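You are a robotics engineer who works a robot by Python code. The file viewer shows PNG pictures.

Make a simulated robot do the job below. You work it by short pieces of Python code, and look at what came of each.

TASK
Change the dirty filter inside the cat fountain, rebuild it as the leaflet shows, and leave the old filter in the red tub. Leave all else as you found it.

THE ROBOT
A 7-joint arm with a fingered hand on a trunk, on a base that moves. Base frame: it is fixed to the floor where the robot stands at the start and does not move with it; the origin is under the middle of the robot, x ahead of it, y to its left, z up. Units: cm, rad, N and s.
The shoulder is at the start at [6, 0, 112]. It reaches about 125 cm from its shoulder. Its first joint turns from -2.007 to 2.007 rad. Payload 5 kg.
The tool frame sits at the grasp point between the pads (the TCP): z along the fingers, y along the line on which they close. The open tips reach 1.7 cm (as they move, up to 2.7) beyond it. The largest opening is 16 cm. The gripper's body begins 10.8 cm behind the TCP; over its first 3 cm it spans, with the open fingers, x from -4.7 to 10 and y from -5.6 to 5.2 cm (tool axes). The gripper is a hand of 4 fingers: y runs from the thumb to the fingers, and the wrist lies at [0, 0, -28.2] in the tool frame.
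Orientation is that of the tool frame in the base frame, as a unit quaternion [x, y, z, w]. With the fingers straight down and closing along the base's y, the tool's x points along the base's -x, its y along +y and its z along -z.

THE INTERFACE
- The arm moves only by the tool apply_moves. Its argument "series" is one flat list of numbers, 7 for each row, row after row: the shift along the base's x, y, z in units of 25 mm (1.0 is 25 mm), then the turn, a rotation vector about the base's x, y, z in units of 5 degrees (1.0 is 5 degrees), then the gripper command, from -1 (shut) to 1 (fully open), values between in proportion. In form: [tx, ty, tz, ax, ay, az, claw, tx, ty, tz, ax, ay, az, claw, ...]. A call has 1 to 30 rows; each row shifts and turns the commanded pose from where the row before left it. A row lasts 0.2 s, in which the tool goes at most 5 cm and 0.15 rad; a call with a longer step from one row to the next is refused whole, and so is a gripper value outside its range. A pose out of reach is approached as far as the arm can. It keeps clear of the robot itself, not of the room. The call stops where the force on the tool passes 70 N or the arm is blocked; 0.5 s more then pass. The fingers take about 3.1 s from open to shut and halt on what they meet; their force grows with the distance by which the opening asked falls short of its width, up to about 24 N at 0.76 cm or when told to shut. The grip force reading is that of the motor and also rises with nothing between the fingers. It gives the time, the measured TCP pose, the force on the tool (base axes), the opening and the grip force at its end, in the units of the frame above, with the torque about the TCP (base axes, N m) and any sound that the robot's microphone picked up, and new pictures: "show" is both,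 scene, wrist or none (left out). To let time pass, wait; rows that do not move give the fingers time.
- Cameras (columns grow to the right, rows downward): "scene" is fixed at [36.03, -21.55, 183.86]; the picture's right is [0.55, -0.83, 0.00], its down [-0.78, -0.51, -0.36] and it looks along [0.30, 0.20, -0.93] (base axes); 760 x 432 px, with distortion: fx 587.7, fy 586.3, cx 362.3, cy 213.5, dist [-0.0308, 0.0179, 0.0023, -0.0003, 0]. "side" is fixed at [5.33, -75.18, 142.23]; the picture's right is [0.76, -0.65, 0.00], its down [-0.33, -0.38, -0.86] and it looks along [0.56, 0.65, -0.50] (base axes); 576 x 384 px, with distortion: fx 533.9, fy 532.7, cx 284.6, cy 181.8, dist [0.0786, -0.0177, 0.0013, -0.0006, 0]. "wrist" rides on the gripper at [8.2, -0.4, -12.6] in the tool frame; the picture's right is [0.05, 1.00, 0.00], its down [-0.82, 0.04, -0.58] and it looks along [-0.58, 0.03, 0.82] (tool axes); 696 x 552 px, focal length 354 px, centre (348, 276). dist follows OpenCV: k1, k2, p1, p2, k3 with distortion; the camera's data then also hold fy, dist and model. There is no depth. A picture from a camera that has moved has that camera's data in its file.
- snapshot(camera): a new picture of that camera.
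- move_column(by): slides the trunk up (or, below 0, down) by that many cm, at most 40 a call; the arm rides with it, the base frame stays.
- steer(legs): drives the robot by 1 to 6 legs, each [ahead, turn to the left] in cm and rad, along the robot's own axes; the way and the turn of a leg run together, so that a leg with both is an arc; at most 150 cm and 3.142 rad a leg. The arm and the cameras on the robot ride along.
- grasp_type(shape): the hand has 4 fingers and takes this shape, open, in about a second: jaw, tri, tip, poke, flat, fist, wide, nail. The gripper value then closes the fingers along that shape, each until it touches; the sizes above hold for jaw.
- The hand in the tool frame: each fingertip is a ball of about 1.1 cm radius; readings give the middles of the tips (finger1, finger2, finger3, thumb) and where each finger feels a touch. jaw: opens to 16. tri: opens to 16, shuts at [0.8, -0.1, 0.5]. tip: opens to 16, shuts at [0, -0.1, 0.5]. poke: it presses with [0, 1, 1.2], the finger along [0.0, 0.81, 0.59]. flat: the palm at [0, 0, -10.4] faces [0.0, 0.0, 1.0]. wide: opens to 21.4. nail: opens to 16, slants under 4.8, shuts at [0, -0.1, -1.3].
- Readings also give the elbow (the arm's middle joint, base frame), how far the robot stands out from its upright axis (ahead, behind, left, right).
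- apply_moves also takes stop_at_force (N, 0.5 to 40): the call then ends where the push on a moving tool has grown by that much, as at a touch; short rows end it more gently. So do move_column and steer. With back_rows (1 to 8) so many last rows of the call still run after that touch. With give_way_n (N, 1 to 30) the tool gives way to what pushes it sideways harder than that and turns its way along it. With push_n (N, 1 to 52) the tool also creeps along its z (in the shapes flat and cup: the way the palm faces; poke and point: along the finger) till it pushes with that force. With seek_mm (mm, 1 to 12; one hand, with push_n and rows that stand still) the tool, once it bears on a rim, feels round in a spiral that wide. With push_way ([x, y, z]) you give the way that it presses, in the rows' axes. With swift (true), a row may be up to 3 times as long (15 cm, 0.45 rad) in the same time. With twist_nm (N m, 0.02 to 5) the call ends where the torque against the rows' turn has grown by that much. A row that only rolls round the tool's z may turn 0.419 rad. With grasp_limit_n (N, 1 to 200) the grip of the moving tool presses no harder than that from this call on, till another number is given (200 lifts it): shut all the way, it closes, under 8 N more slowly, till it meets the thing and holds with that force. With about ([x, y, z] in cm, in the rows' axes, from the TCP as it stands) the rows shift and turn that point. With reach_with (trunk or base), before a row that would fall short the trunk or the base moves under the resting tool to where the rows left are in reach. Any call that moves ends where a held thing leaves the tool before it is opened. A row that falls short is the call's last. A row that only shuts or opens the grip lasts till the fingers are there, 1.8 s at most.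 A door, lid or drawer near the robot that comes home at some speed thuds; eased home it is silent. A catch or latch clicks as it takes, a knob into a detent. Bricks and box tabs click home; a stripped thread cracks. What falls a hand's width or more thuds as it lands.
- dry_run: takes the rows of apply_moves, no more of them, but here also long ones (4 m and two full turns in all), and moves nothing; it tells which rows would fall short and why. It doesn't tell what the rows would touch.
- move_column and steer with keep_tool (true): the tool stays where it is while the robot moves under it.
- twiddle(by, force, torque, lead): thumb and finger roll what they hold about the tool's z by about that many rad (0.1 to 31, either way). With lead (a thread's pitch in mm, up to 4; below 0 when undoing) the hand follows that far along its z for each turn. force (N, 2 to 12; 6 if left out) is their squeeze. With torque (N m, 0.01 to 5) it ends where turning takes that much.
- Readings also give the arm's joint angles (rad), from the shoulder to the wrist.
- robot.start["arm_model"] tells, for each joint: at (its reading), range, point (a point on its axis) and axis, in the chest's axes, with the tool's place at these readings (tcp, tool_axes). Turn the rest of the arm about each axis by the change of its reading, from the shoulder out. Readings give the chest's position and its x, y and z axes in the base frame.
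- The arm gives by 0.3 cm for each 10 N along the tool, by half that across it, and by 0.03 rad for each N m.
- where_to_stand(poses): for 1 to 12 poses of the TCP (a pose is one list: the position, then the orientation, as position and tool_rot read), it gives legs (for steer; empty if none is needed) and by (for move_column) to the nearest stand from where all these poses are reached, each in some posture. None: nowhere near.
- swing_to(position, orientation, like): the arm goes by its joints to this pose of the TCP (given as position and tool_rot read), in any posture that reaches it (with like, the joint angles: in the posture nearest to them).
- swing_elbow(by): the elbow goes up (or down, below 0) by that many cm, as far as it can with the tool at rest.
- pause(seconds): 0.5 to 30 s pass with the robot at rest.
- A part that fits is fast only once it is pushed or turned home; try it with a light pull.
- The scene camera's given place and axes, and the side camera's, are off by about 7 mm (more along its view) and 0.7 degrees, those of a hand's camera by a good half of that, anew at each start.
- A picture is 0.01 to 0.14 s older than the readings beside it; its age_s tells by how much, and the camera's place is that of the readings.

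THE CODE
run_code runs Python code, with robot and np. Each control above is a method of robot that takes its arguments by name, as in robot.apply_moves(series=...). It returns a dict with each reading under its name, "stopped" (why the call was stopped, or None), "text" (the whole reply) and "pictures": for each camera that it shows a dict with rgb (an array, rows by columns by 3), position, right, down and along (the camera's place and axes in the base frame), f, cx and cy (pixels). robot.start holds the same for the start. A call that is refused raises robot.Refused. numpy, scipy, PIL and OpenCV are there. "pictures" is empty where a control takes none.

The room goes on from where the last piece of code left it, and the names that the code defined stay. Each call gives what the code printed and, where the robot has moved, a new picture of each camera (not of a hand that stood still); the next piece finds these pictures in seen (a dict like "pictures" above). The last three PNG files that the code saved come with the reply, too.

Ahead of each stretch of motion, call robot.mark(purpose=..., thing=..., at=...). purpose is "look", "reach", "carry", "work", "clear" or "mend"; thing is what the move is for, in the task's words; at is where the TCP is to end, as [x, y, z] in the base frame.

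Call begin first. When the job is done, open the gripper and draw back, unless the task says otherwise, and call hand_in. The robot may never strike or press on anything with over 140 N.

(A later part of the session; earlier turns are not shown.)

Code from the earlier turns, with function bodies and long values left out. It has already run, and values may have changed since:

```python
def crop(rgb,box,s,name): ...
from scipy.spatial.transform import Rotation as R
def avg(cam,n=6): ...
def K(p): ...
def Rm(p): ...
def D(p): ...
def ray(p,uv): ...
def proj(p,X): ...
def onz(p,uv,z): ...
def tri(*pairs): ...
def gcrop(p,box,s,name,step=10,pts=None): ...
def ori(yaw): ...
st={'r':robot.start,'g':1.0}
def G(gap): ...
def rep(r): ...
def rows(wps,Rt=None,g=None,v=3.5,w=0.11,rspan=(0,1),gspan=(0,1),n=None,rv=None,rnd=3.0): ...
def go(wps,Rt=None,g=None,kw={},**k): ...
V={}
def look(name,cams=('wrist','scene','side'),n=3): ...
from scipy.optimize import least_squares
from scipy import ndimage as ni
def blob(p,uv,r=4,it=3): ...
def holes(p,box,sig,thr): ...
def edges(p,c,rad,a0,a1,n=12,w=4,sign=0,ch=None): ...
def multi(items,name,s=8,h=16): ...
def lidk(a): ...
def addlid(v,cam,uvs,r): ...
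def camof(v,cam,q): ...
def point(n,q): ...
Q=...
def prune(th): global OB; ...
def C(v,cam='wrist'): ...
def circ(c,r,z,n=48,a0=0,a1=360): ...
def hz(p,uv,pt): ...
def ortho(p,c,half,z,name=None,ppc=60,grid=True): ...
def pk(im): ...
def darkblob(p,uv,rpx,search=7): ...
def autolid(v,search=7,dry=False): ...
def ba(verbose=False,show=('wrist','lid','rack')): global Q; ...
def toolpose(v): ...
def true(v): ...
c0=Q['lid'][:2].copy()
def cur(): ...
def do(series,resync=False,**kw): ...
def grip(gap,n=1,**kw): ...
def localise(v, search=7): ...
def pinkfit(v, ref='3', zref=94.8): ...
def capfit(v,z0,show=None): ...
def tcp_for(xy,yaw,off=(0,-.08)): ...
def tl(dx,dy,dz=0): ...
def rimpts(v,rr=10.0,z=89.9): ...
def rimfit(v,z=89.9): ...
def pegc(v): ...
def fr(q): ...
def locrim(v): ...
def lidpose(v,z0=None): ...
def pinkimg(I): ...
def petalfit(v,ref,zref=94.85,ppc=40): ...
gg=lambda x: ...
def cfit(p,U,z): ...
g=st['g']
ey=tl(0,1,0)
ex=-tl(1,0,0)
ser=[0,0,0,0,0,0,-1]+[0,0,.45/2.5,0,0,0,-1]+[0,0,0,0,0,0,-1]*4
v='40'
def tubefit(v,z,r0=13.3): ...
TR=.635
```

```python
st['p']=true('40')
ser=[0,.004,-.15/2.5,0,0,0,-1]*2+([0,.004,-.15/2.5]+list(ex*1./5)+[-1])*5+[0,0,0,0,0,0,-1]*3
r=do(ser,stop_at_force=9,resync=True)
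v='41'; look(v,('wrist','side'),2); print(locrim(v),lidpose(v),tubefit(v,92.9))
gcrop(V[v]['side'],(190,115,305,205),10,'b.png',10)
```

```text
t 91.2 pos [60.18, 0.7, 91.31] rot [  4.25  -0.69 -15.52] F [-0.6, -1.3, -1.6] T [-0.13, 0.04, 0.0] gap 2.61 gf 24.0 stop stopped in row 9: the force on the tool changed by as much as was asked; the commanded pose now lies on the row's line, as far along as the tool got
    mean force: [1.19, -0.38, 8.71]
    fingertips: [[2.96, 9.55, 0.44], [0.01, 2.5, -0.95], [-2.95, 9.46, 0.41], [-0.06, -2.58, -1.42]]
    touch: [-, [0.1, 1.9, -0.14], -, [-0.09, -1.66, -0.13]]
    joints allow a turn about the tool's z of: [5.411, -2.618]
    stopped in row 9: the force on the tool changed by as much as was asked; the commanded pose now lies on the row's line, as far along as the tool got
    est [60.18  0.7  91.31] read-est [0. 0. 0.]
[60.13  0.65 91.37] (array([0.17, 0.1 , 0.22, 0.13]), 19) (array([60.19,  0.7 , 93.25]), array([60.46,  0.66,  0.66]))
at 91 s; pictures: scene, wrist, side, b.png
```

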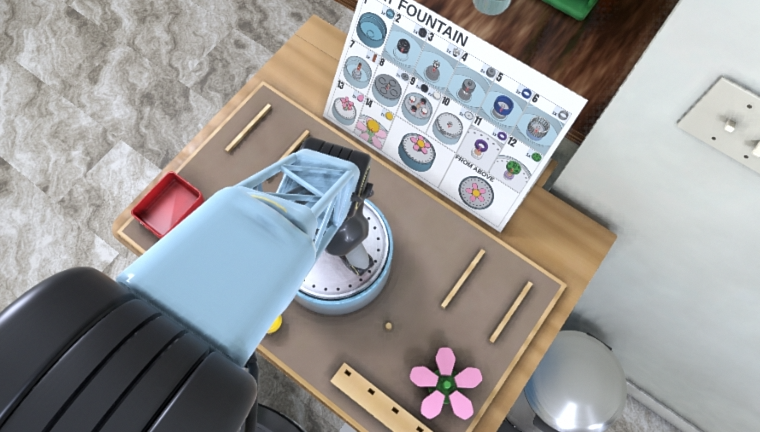

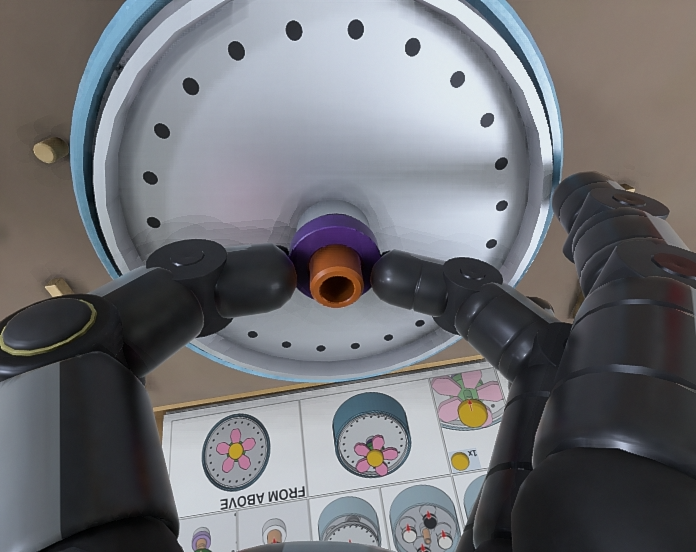

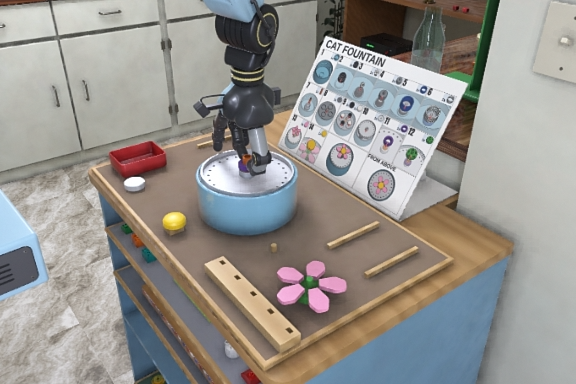

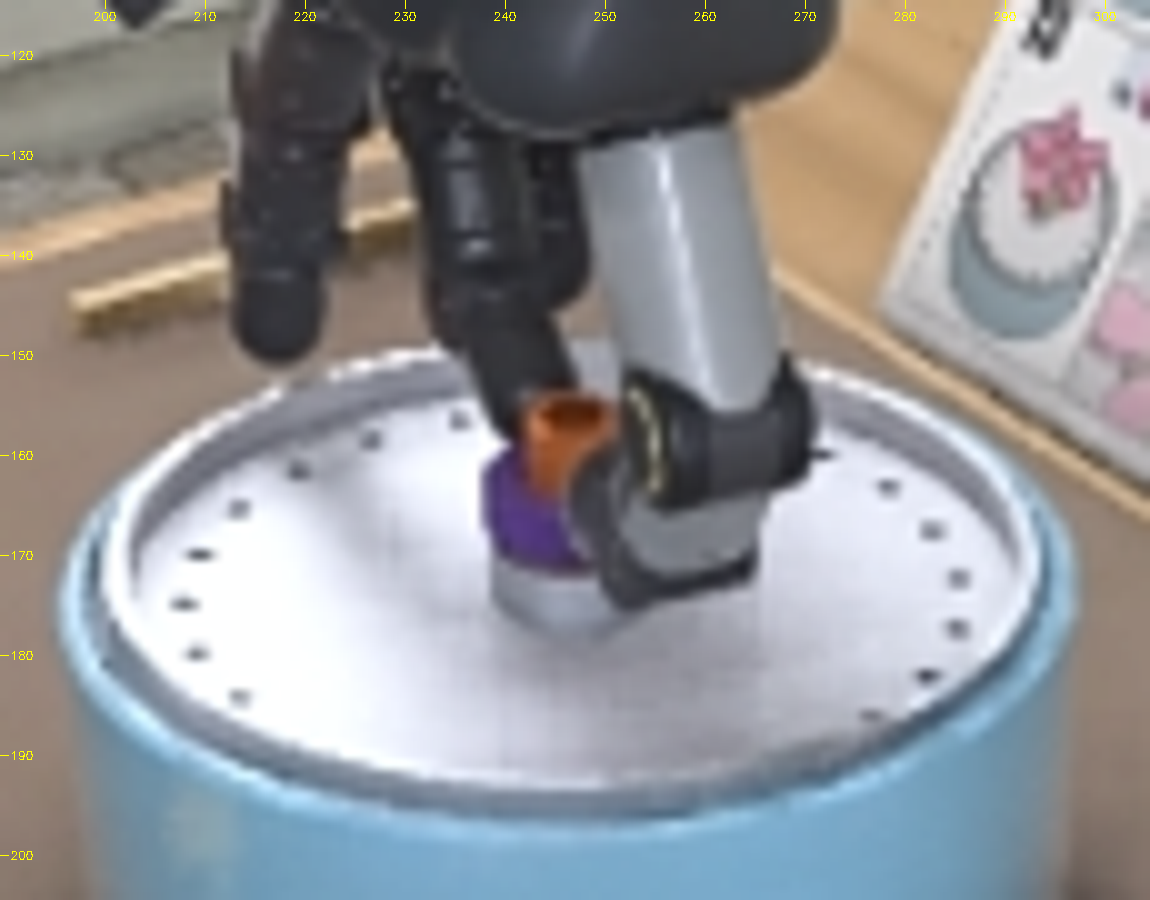

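```python
st['p']=true('41')
ser=[-.06/2.5,-.13/2.5,.1/2.5]+list(-ex*.5/5)+[-1]+[-.07/2.5,-.12/2.5,.03/2.5]+list(-ex*.4/5)+[-1]+[0,0,0,0,0,0,-1]+[0,0,-.12/2.5,0,0,0,-1]*6+[0,0,0,0,0,0,-1]*2
r=do(ser,stop_at_force=8,resync=True)
v='42'; look(v,('wrist','side'),2); print(locrim(v),lidpose(v),tubefit(v,92.9))
gcrop(V[v]['side'],(190,115,305,205),10,'b.png',10)
```

```text
t 93.3 pos [60.08, 0.43, 91.28] rot [  3.57  -0.58 -15.53] F [0.0, -1.6, -1.6] T [-0.05, 0.03, -0.03] gap 2.52 gf 24.2 stop stopped in row 7: the force on the tool changed by as much as was asked; the commanded pose now lies on the row's line, as far along as the tool got
    fingertips: [[2.96, 9.55, 0.44], [0.01, 2.5, -0.95], [-2.95, 9.46, 0.41], [-0.06, -2.58, -1.42]]
    touch: [-, [0.12, 1.96, -0.14], -, [-0.09, -1.78, -0.14]]
    joints allow a turn about the tool's z of: [5.236, -2.618]
    stopped in row 7: the force on the tool changed by as much as was asked; the commanded pose now lies on the row's line, as far along as the tool got
    est [60.08  0.43 91.28] read-est [0. 0. 0.]
[60.04  0.4  91.37] (array([ 0.09, -0.15,  0.19,  0.07]), 19) (array([60.03,  0.39, 93.29]), array([60.33,  0.34,  0.66]))
at 93 s; pictures: scene, wrist, side, b.png
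```

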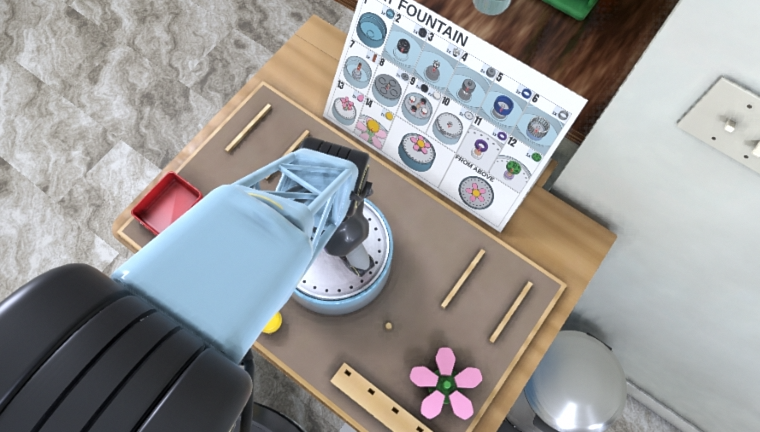

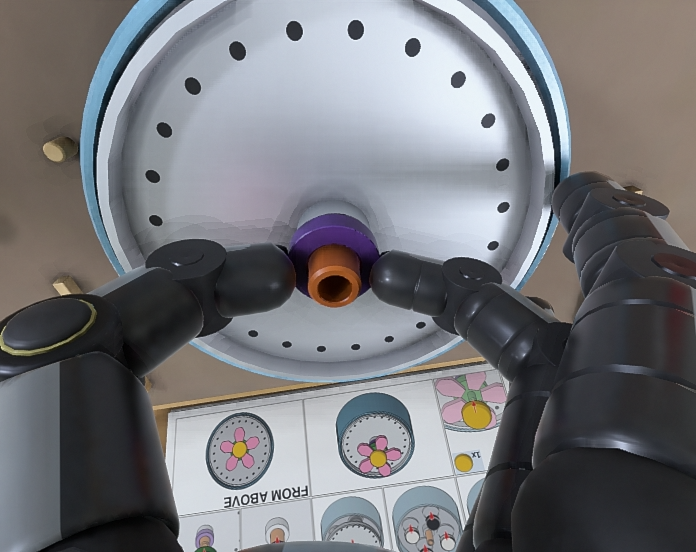

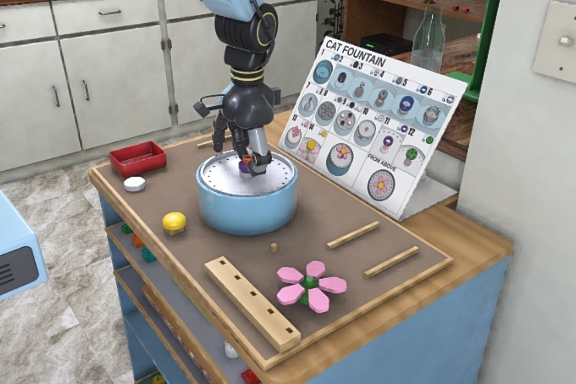

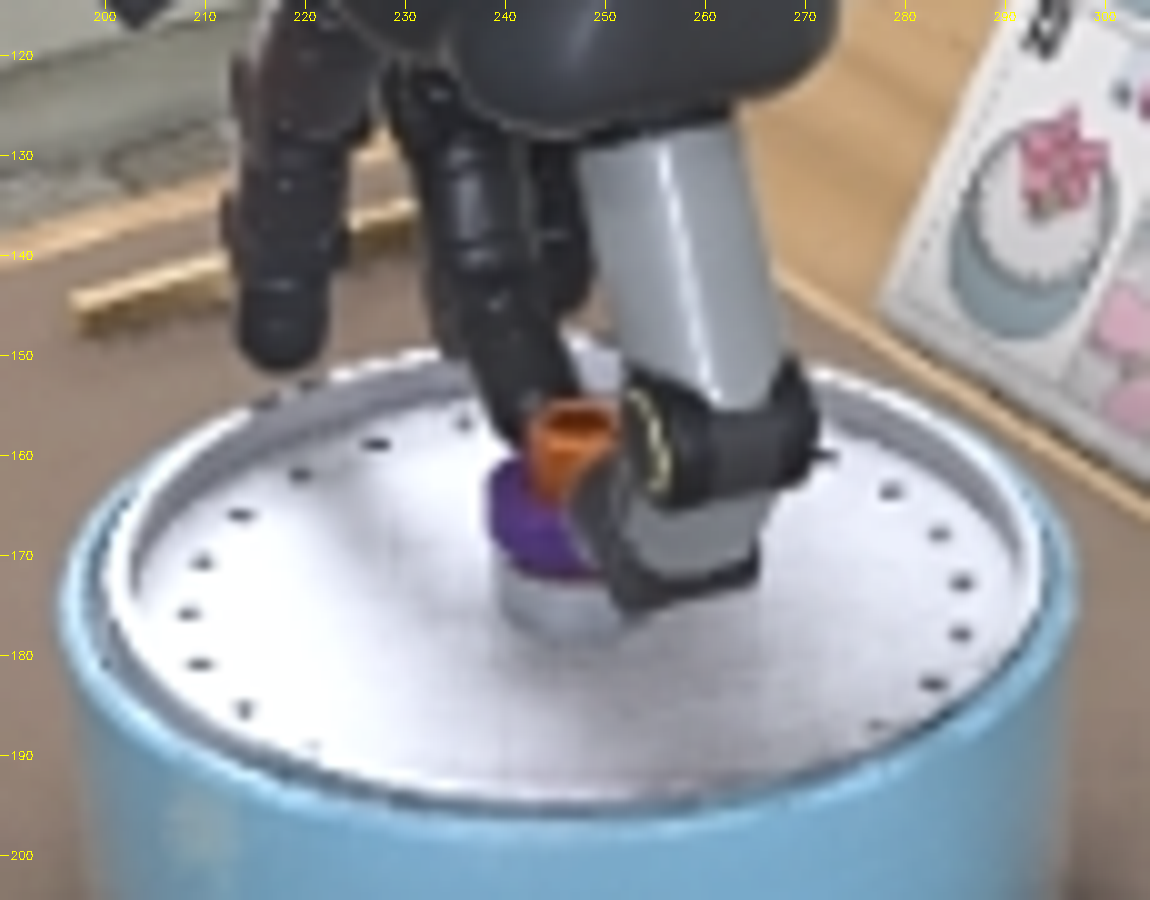

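```python
def lid6(v,z0=None):
    p=C(v); ob=[]; l=Q['lid']; e,_=lidpose(v,z0)
    for k in range(24):
        X_=point(('lid',k),{'lid':np.r_[l[:3]+e[:3],l[3],l[4]+e[3]/57.3]}); uv=proj(p,X_)[0]; b=darkblob(p,uv,.29*p['f']/((X_-p['position'])@p['along']),6)
        if b is not None: ob.append((k,b))
    B=np.array([point(('lid',k),Q)-l[:3] for k,b in ob]); U=np.array([b for k,b in ob])
    s=least_squares(lambda q:(proj(p,l[:3]+q[:3]+R.from_rotvec(q[3:],degrees=True).apply(B))-U).ravel(),np.r_[e[:3],0,0,e[3]],loss='soft_l1',f_scale=.3); return s.x
def colfit(v,dz):
    # tube hole (top) and collar top edge as one rigid body
    p=C(v); top,_=tubefit(v,92.9+dz); 
    f=p['rgb'].astype(float); u=proj(p,top)[0]; dep=(top-p['position'])@p['along']
    U=proj(p,circ(top,TR,top[2],25)[:-1]); Ut=[]
    for a in U:
        d=(a-u)/np.linalg.norm(a-u); s=np.arange(-3,3,.1); q=a+s[:,None]*d; val=ni.map_coordinates(f[...,0],[q[:,1],q[:,0]],order=1); Ut.append(q[np.argmax(ni.gaussian_filter1d(val,5,order=1))])
    pu=(f[...,2]-f[...,1])/(f[...,2]+f[...,1]+10); cb=np.r_[top[:2],top[2]-2.45]; uc=proj(p,cb)[0]; Ub=[]
    for a in proj(p,circ(cb,1.86,cb[2],21,115,215)):
        d=(a-uc)/np.linalg.norm(a-uc); s=np.arange(-7,7,.1); q=a+s[:,None]*d; val=ni.map_coordinates(pu,[q[:,1],q[:,0]],order=1); Ub.append(q[np.argmin(ni.gaussian_filter1d(val,5,order=1))])
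    def res(q):
        n=np.array([q[3],q[4],1]); n/=np.linalg.norm(n); o=[]
        for UU_,h,r_ in ((Ut,0,TR),(Ub,-2.45,1.86)):
            cc=q[:3]+h*n
            for a in UU_:
                O,dd=ray(p,a); X_=O+dd*((cc-O)@n)/(dd@n); o.append(np.linalg.norm(X_-cc)-r_)
        return np.array(o)
    s=least_squares(res,np.r_[top,0,0],loss='soft_l1',f_scale=.01); q=s.x
    return q[:3],np.degrees(q[3:]),'foot',q[:2]-q[3:]*9
for k,dz in [('33',0),('34',0),('35',0),('37',0),('38',.4),('39',.85),('40',.85),('41',.45),('42',.45)]: print(k,'lid',lid6(k,89.05+max(0,dz-.3)),'col',*colfit(k,dz))
rep(robot.pause(seconds=1.0))
```

```text
33 lid [-0.01  0.06  0.   -0.03  0.09  0.45] col [59.89  0.74 92.85] [-0.97  0.13] foot [60.04  0.72]
34 lid [-0.02  0.06  0.01  0.09  0.29  0.41] col [59.96  0.72 92.78] [-0.42  0.12] foot [60.02  0.7 ]
35 lid [-0.    0.07  0.02  0.14  0.36  0.43] col [59.99  0.76 92.76] [-0.22 -0.18] foot [60.03  0.79]
37 lid [-0.05 -0.26  0.01  0.13  0.2   0.02] col [59.9   0.19 92.78] [-0.9  -3.54] foot [60.04  0.75]
38 lid [-0.07 -0.24  0.3   1.99 -0.36  0.1 ] col [59.86  0.14 93.22] [-0.98 -4.06] foot [60.01  0.78]
39 lid [-0.08 -0.18  0.7   3.98 -0.85  0.23] col [59.79  0.15 93.72] [-1.33 -4.71] foot [60.    0.89]
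40 lid [ 0.03  0.01  0.56 -0.57  0.54  0.22] col [60.   0.7 93.6] [0.05 0.43] foot [59.99  0.63]
41 lid [0.16 0.1  0.2  0.47 1.41 0.17] col [60.2   0.71 93.23] [ 0.89 -1.03] foot [60.06  0.87]
42 lid [ 0.08 -0.16  0.19  1.09  0.75  0.2 ] col [60.06  0.39 93.24] [ 0.27 -1.52] foot [60.02  0.63]
t 94.3 pos [60.09, 0.42, 91.29] rot [  3.45  -0.57 -15.4 ] F [0.6, -0.5, -1.6] T [-0.08, 0.02, -0.01] gap 2.45 gf 24.1 stop None
    mean force: [-0.31, -0.69, -1.42]
    fingertips: [[2.99, 9.51, 0.58], [0.0, 2.4, -1.15], [-2.95, 9.46, 0.41], [-0.04, -2.64, -1.33]]
    touch: [-, [0.07, 1.84, -0.03], -, [-0.04, -1.93, -0.12]]
at 94 s; pictures: scene, wrist, side
```

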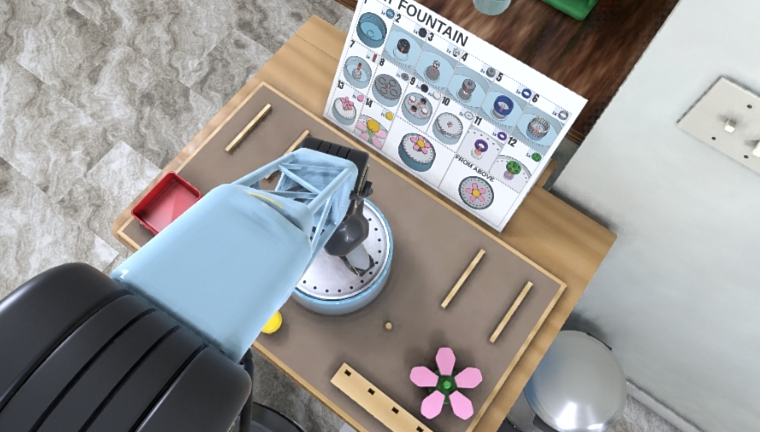

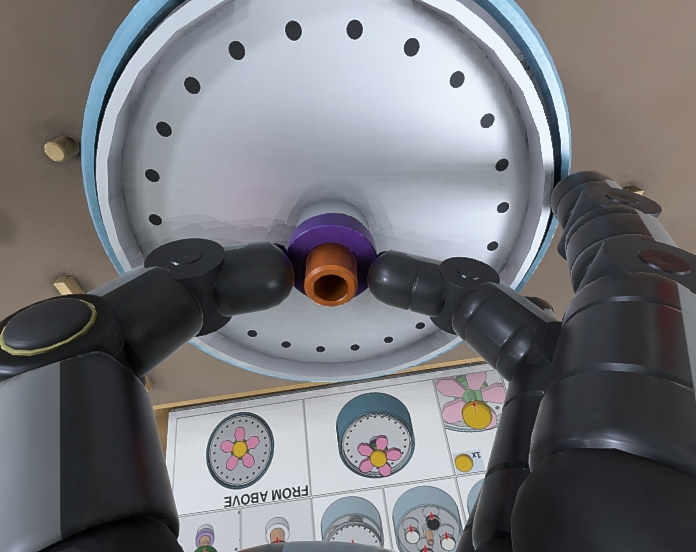

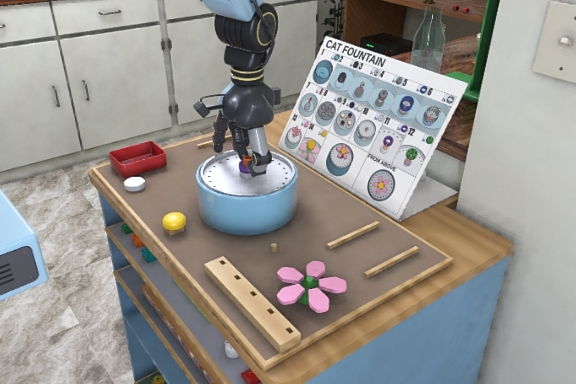

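```python
v='43'; look(v,('wrist',),2); print(locrim(v),lid6(v,89.25),*colfit(v,.45))
st['p']=true(v)
do([-.02/2.5,.11/2.5,.12/2.5,0,0,0,-1]*2+[0,0,0,0,0,0,-1]*2,resync=True)
v='44'; look(v,('wrist',),3); print(locrim(v),lid6(v,89.4),*colfit(v,.65))
```

```text
[60.02  0.39 91.38] [ 0.05 -0.22  0.19  1.21  0.34  0.23] [60.02  0.25 93.18] [-0.2 -3.1] foot [60.05  0.74]
t 95.1 pos [59.89, 0.83, 91.77] rot [  3.45  -0.57 -15.4 ] F [-0.2, 0.1, -2.7] T [-0.06, 0.07, -0.04] gap 2.38 gf 23.7 stop None
    mean force: [-0.76, -0.71, -3.81]
    fingertips: [[2.99, 9.51, 0.58], [-0.02, 2.46, -0.96], [-2.95, 9.46, 0.41], [-0.04, -2.64, -1.33]]
    touch: [-, [0.06, 1.84, 0.06], -, [-0.1, -1.9, -0.09]]
    joints allow a turn about the tool's z of: [5.236, -2.618]
    est [59.89  0.83 91.77] read-est [0. 0. 0.]
[59.91  0.75 91.62] [-0.02  0.05  0.35  2.   -0.13  0.59] [59.92  0.58 93.34] [-0.68 -2.06] foot [60.02  0.9 ]
at 95 s; pictures: scene, wrist, side
```

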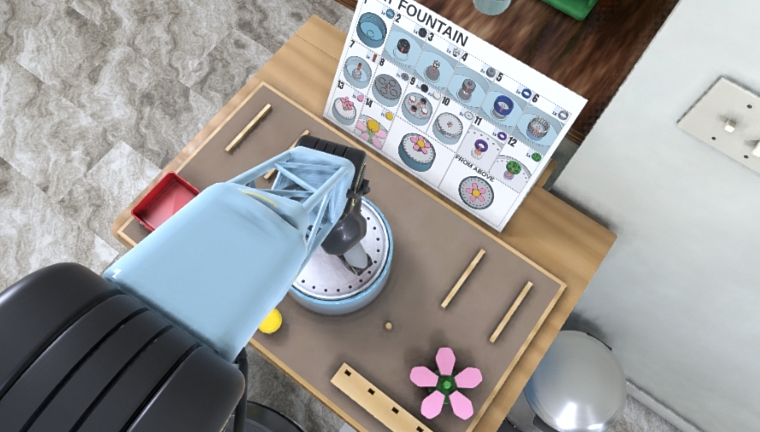

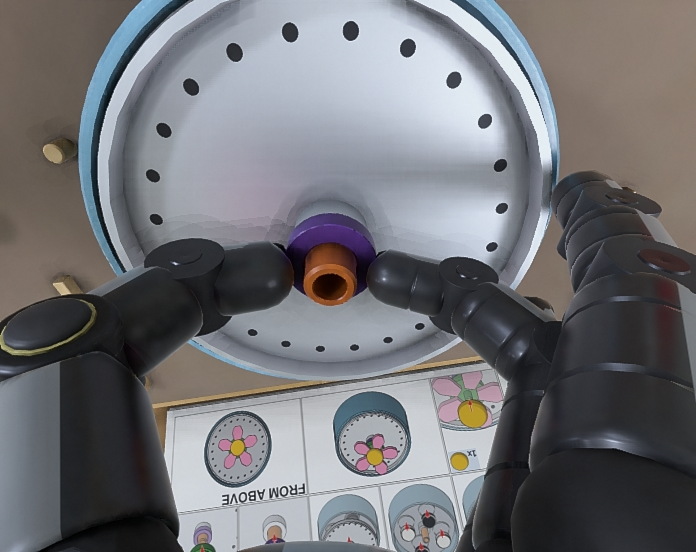

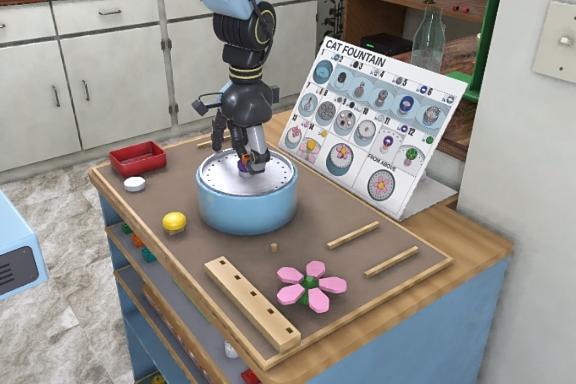

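```python
rep(robot.pause(seconds=1.5))
v='45'; look(v,('wrist','side'),4); print(locrim(v),lid6(v,89.4),*colfit(v,.6))
gcrop(V[v]['wrist'],(240,190,420,340),8,'a.png',10)
```

```text
t 96.6 pos [59.9, 0.83, 91.77] rot [  3.45  -0.57 -15.4 ] F [-0.4, -0.2, -3.4] T [-0.03, 0.03, 0.01] gap 2.39 gf 24.4 stop None
    mean force: [-0.14, -0.09, -3.22]
    fingertips: [[2.99, 9.51, 0.58], [-0.02, 2.46, -0.96], [-2.95, 9.46, 0.41], [-0.04, -2.64, -1.33]]
    touch: [-, [0.01, 1.83, 0.02], -, [-0.07, -1.9, -0.13]]
[59.93  0.74 91.62] [-0.01  0.04  0.35  2.   -0.09  0.53] [59.94  0.59 93.36] [-0.67 -2.19] foot [60.04  0.94]
at 97 s; pictures: scene, wrist, side, a.png
```

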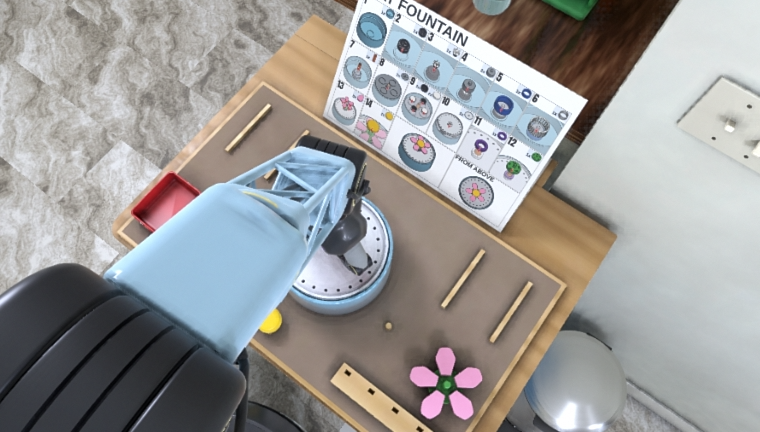

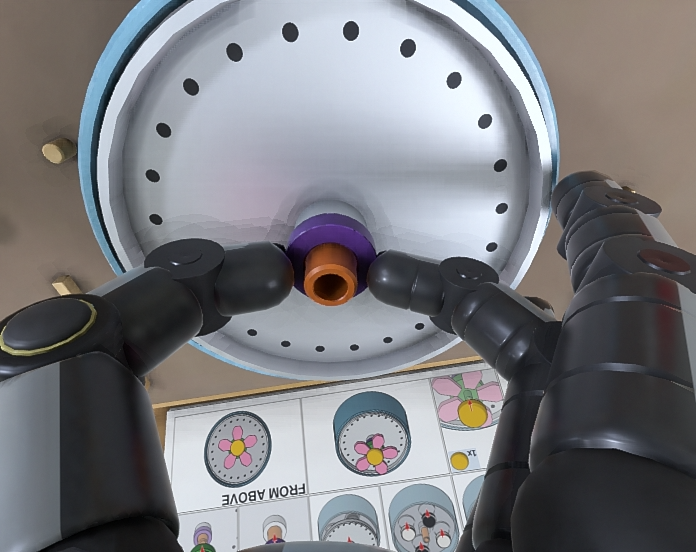

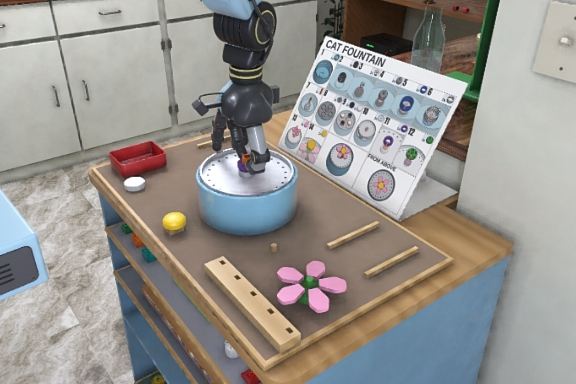

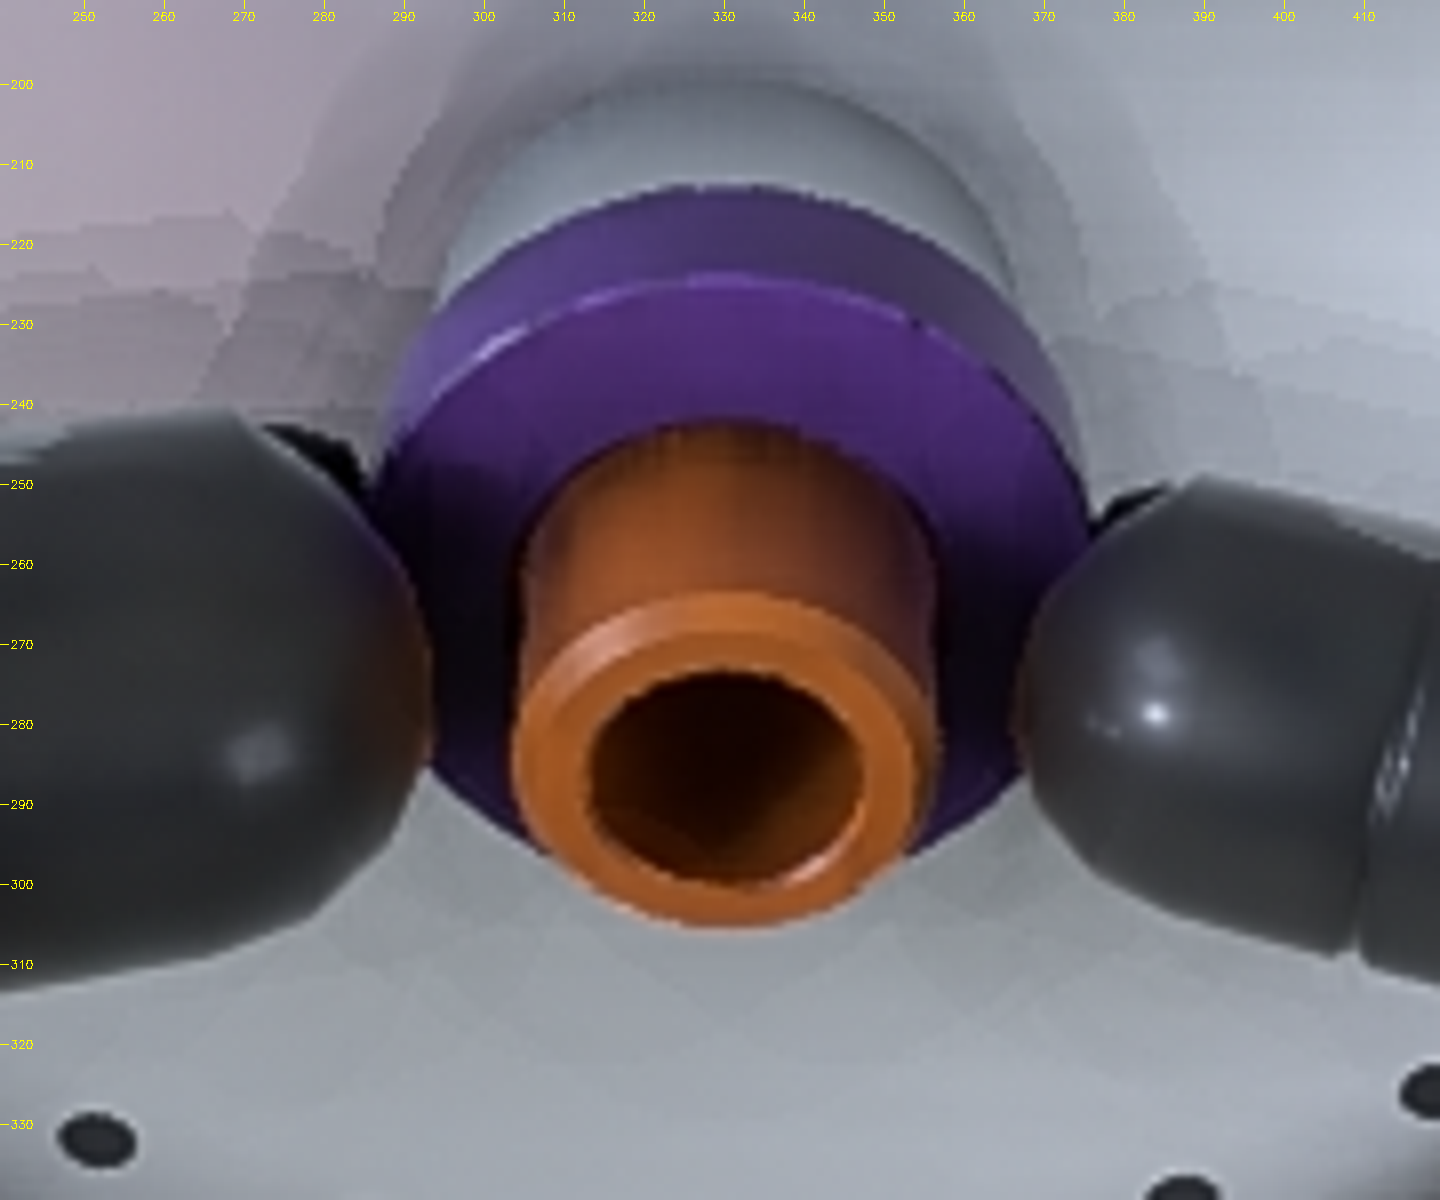

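```python
do(([0,0,0]+list(-ex*.95/5)+[-1])*2+[0,0,0,0,0,0,-1]*1,resync=True)
v='46'; look(v,('wrist',),4); print(locrim(v),lid6(v,89.4),*colfit(v,.6))
```

```text
t 97.5 pos [59.95, 0.7, 91.48] rot [  1.72  -0.46 -15.4 ] F [0.1, 1.1, -3.7] T [0.02, 0.05, 0.02] gap 2.38 gf 24.1 stop None
    fingertips: [[2.99, 9.51, 0.58], [-0.02, 2.46, -0.96], [-2.95, 9.46, 0.41], [-0.04, -2.64, -1.33]]
    touch: [-, [0.05, 1.76, -0.01], -, [-0.11, -1.93, -0.06]]
    joints allow a turn about the tool's z of: [5.236, -2.793]
    est [59.95  0.7  91.48] read-est [0. 0. 0.]
[59.97  0.72 91.49] [ 0.   -0.04  0.22  0.99  0.53  0.57] [59.99  0.6  93.24] [-0.13 -1.07] foot [60.01  0.77]
at 98 s; pictures: scene, wrist, side
```

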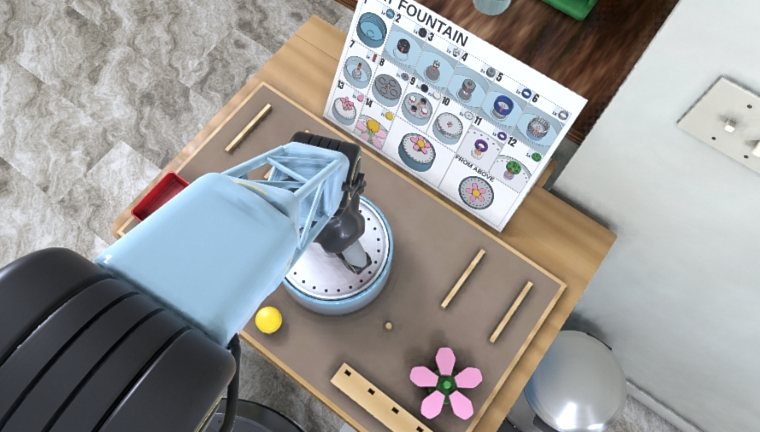

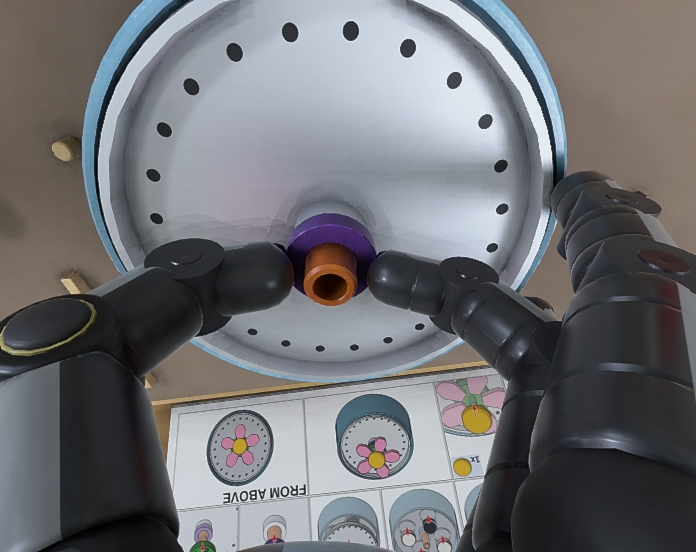

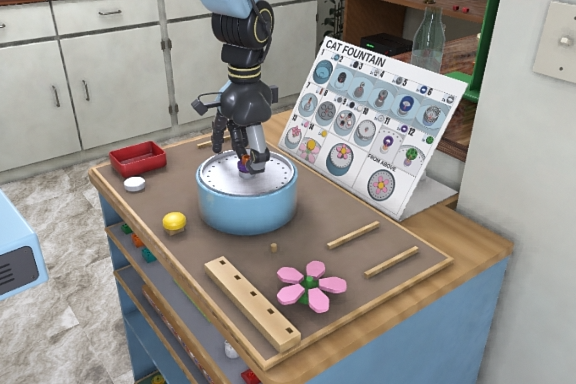

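```python
ser=[0,0,-.12/2.5,0,0,0,-1]*2+([0,0,-.12/2.5]+list(ex*.7/5)+[-1])*4+[0,0,0,0,0,0,-1]*2
r=do(ser,stop_at_force=9,resync=True)
v='47'; look(v,('wrist','side'),3); print(locrim(v),lid6(v,89.1),*colfit(v,.1))
```

```text
t 99.3 pos [60.02, 0.7, 90.86] rot [  4.14  -0.69 -15.3 ] F [-1.0, -1.6, 1.1] T [-0.12, 0.04, -0.04] gap 2.49 gf 24.0 stop None
    mean force: [-0.33, -0.7, 1.55]
    fingertips: [[2.99, 9.51, 0.58], [-0.02, 2.46, -0.96], [-2.95, 9.46, 0.41], [-0.04, -2.64, -1.33]]
    touch: [-, [0.06, 1.85, 0.01], -, [-0.11, -1.94, -0.23]]
    joints allow a turn about the tool's z of: [5.411, -2.618]
    est [60.02  0.7  90.86] read-est [0. 0. 0.]
[59.98  0.61 90.98] [ 0.01 -0.07  0.01  0.08  0.21  0.8 ] [60.01  0.49 92.76] [-0.11 -1.65] foot [60.02  0.75]
at 99 s; pictures: scene, wrist, side
```

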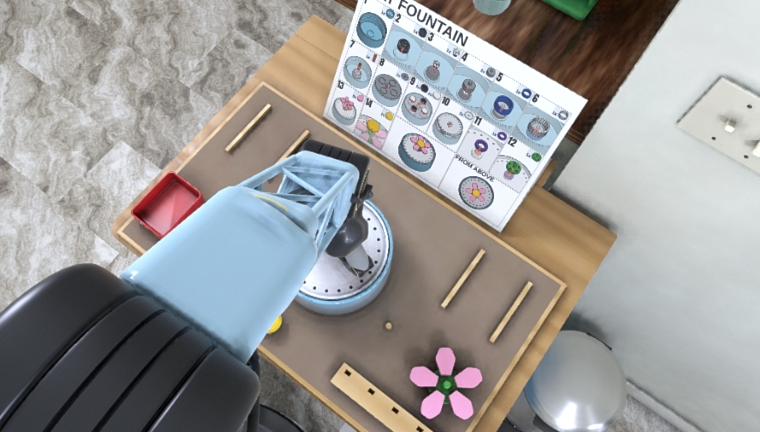

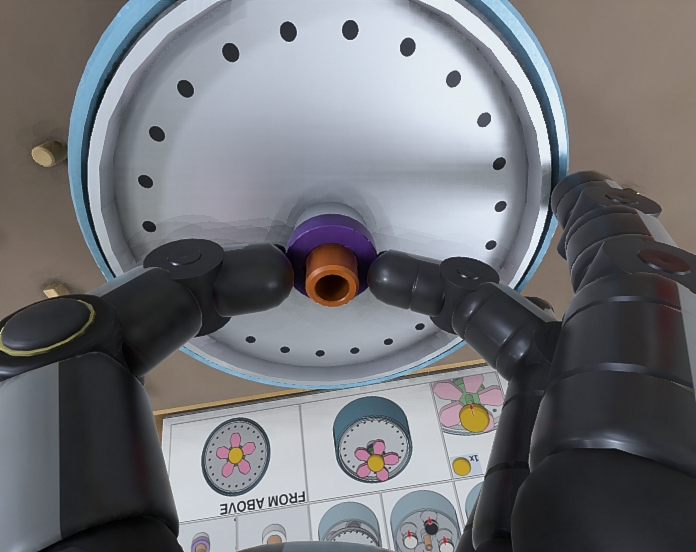

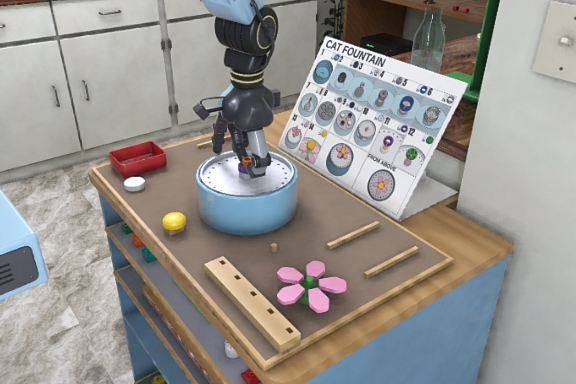

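```python
st['p']=true('47')
robot.mark(purpose='mend',thing='purple collar',at=[59.93,0.85,91.55])
do([0,.07/2.5,0,0,0,0,-1]*2)
grip(3.6,1)
Rc=R.from_rotvec(ex*1.5,degrees=True)*ori(-15.5)
t=tcp_for([59.9,.73],-15.5,(0,-.08))
go([[t[0],t[1],93.6]],Rc,n=4)
rep(robot.grasp_type(shape='tip')); st['g']=1
grip(4.5,1)
v='48'; look(v,('wrist',),3); print(locrim(v),lid6(v,89.05),*colfit(v,0))
```

```text
t 99.8 pos [59.89, 0.68, 90.92] rot [  4.14  -0.69 -15.3 ] F [-0.4, -2.2, 1.1] T [-0.18, 0.01, -0.01] gap 2.49 gf 23.8 stop None
    fingertips: [[2.99, 9.51, 0.58], [-0.02, 2.46, -0.96], [-2.95, 9.46, 0.41], [-0.04, -2.64, -1.33]]
    touch: [-, [0.03, 1.79, -0.01], -, [-0.03, -1.94, -0.24]]
    joints allow a turn about the tool's z of: [5.411, -2.618]
    est [59.98  0.75 90.98] read-est [-0.09 -0.07 -0.06]
t 101.8 pos [59.91, 0.69, 90.92] rot [  4.14  -0.69 -15.3 ] F [0.5, -0.3, 0.7] T [-0.01, 0.01, 0.0] gap 3.59 gf 0.1 stop None
    mean force: [-0.18, -0.15, 0.15]
    fingertips: [[2.99, 12.26, -1.09], [-0.02, 2.86, -1.1], [-3.0, 12.19, -1.4], [-0.03, -3.1, -1.46]]
    joints allow a turn about the tool's z of: [5.411, -2.618]
    est [59.98  0.75 90.98] read-est [-0.07 -0.06 -0.06]
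t 103.0 pos [59.98, 0.99, 93.49] rot [  1.03  -0.23 -15.29] F [0.3, 0.1, 0.6] T [0.02, -0.02, 0.02] gap 3.59 gf 0.1 stop None
    fingertips: [[3.02, 12.45, -1.41], [-0.02, 2.86, -1.1], [-3.03, 12.32, -1.29], [-0.03, -3.1, -1.46]]
    joints allow a turn about the tool's z of: [5.236, -2.793]
    est [59.92  0.81 93.6 ] read-est [ 0.06  0.18 -0.11]
t 103.9 pos [59.99, 0.97, 93.46] rot [  1.03  -0.23 -15.4 ] F [-0.9, 0.3, 0.0] T [-0.01, 0.03, -0.02] gap 15.9 gf 0.1 stop None
    fingertips: [[3.02, 12.45, -1.41], [-0.04, 8.81, 0.75], [-3.03, 12.32, -1.29], [-0.03, -9.0, 0.55]]
t 106.8 pos [59.99, 0.97, 93.46] rot [  1.03  -0.23 -15.4 ] F [-0.3, 0.2, 0.4] T [0.0, -0.01, 0.0] gap 4.62 gf 0.1 stop None
    mean force: [-0.05, 0.04, -0.02]
    fingertips: [[2.98, 12.35, -1.5], [0.05, 3.17, 0.6], [-3.05, 12.14, -1.25], [0.02, -3.54, 0.43]]
    joints allow a turn about the tool's z of: [5.236, -2.793]
    est [59.92  0.81 93.6 ] read-est [ 0.07  0.16 -0.14]
[59.87  0.82 93.45] [ 0.02 -0.06  0.01 -0.05  0.13  0.74] [59.96  0.7  92.77] [-0.39 -0.11] foot [60.03  0.71]
at 107 s; pictures: scene, wrist, side
```

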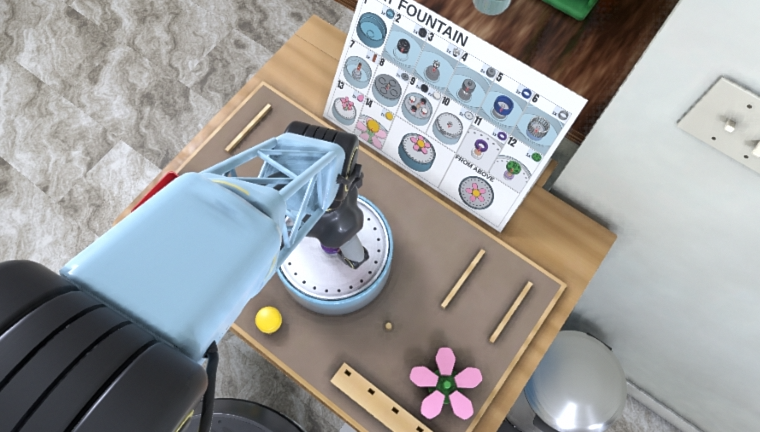

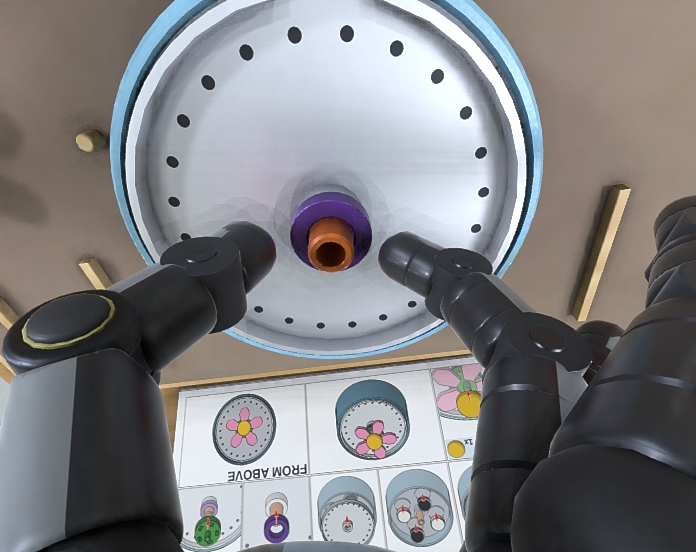

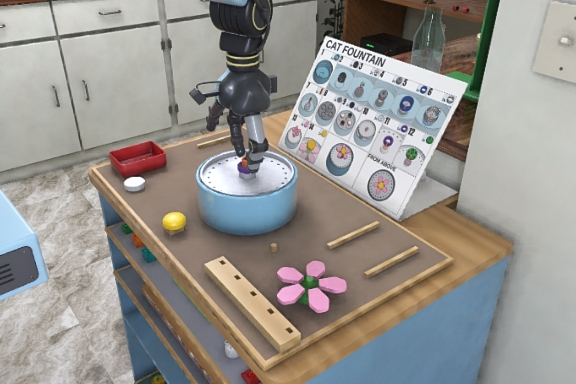

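```python
import inspect
print(st)
print(true('48'))
from PIL import Image
for c in ['scene','side','wrist']:
    p=robot.snapshot(camera=c)
    p=p['pictures'][c] if 'pictures' in p else p
    Image.fromarray(p['rgb']).resize((p['rgb'].shape[1]*2,p['rgb'].shape[0]*2),Image.LANCZOS).save(f'now_{c}.png')
```

```text
{'r': {'stopped': None, 'text': "t: 106.8\nposition: [59.99, 0.97, 93.46]\ntool_rot: [0.134, 0.991, 0.009, 0.002]\nwrist_force: [-0.3, 0.2, 0.4]\nmean force: [-0.05, 0.04, -0.02]\ntorque: [0.0, -0.01, 0.0]\nfinger_gap: 4.62\ngrasp_force: 0.1\nshape: tip\nfingertips: [[2.98, 12.35, -1.5], [0.05, 3.17, 0.6], [-3.05, 12.14, -1.25], [0.02, -3.54, 0.43]]\njoint angles: [0.44, 0.447, 0.531, 2.121, -0.34, 0.651, -0.981]\nelbow: [29.8, -8.67, 155.83]\njoints allow a turn about the tool's z of: [5.236, -2.793]\ntrunk travel left (down, up): [-47.5, 51.5]\nrobot x, y, heading: [-0.17, -0.44, -0.0]\nstands out: [67.4, 31.0, 35.0, 35.0]\nchest position: [0.1, 0.02, 112.15]\nchest axes: [[1.0, 0.0, -0.0001], [0.0, 1.0, 0.0], [0.0001, 0.0, 1.0]]", 't': 106.8, 'position': [59.99, 0.97, 93.46], 'tool_rot': [0.134, 0.991, 0.009, 0.002], 'wrist_force': [-0.3, 0.2, 0.4], 'mean force': [-0.05, 0.04, -0.02], 'torque': [0.0, -0.01, 0.0], 'finger_gap': 4.62, 'grasp_force': 0.1, 'shape': 'tip', 'fingertips': [[2.98, 12.35, -1.5], [0.05, 3.17, 0.6], [-3.05, 12.14, -1.25], [0.02, -3.54, 0.43]], 'joint angles': [0.44, 0.447, 0.531, 2.121, -0.34, 0.651, -0.981], 'elbow': [29.8, -8.67, 155.83], "joints allow a turn about the tool's z of": [5.236, -2.793], 'trunk travel left (down, up)': [-47.5, 51.5], 'robot x, y, heading': [-0.17, -0.44, -0.0], 'stands out': [67.4, 31.0, 35.0, 35.0], 'chest position': [0.1, 0.02, 112.15], 'chest axes': [[1.0, 0.0, -0.0001], [0.0, 1.0, 0.0], [0.0001, 0.0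, 1.0]], 'pictures': {}}, 'g': -0.4375, 'p': array([59.92,  0.81, 93.6 ]), 'R': Rotation.from_matrix(array([[-0.96,  0.27,  0.01],
                            [ 0.27,  0.96,  0.03],
                            [-0.  ,  0.03, -1.  ]]))}
[59.87  0.82 93.45]
at 107 s; pictures: now_scene.png, now_side.png, now_wrist.png
```

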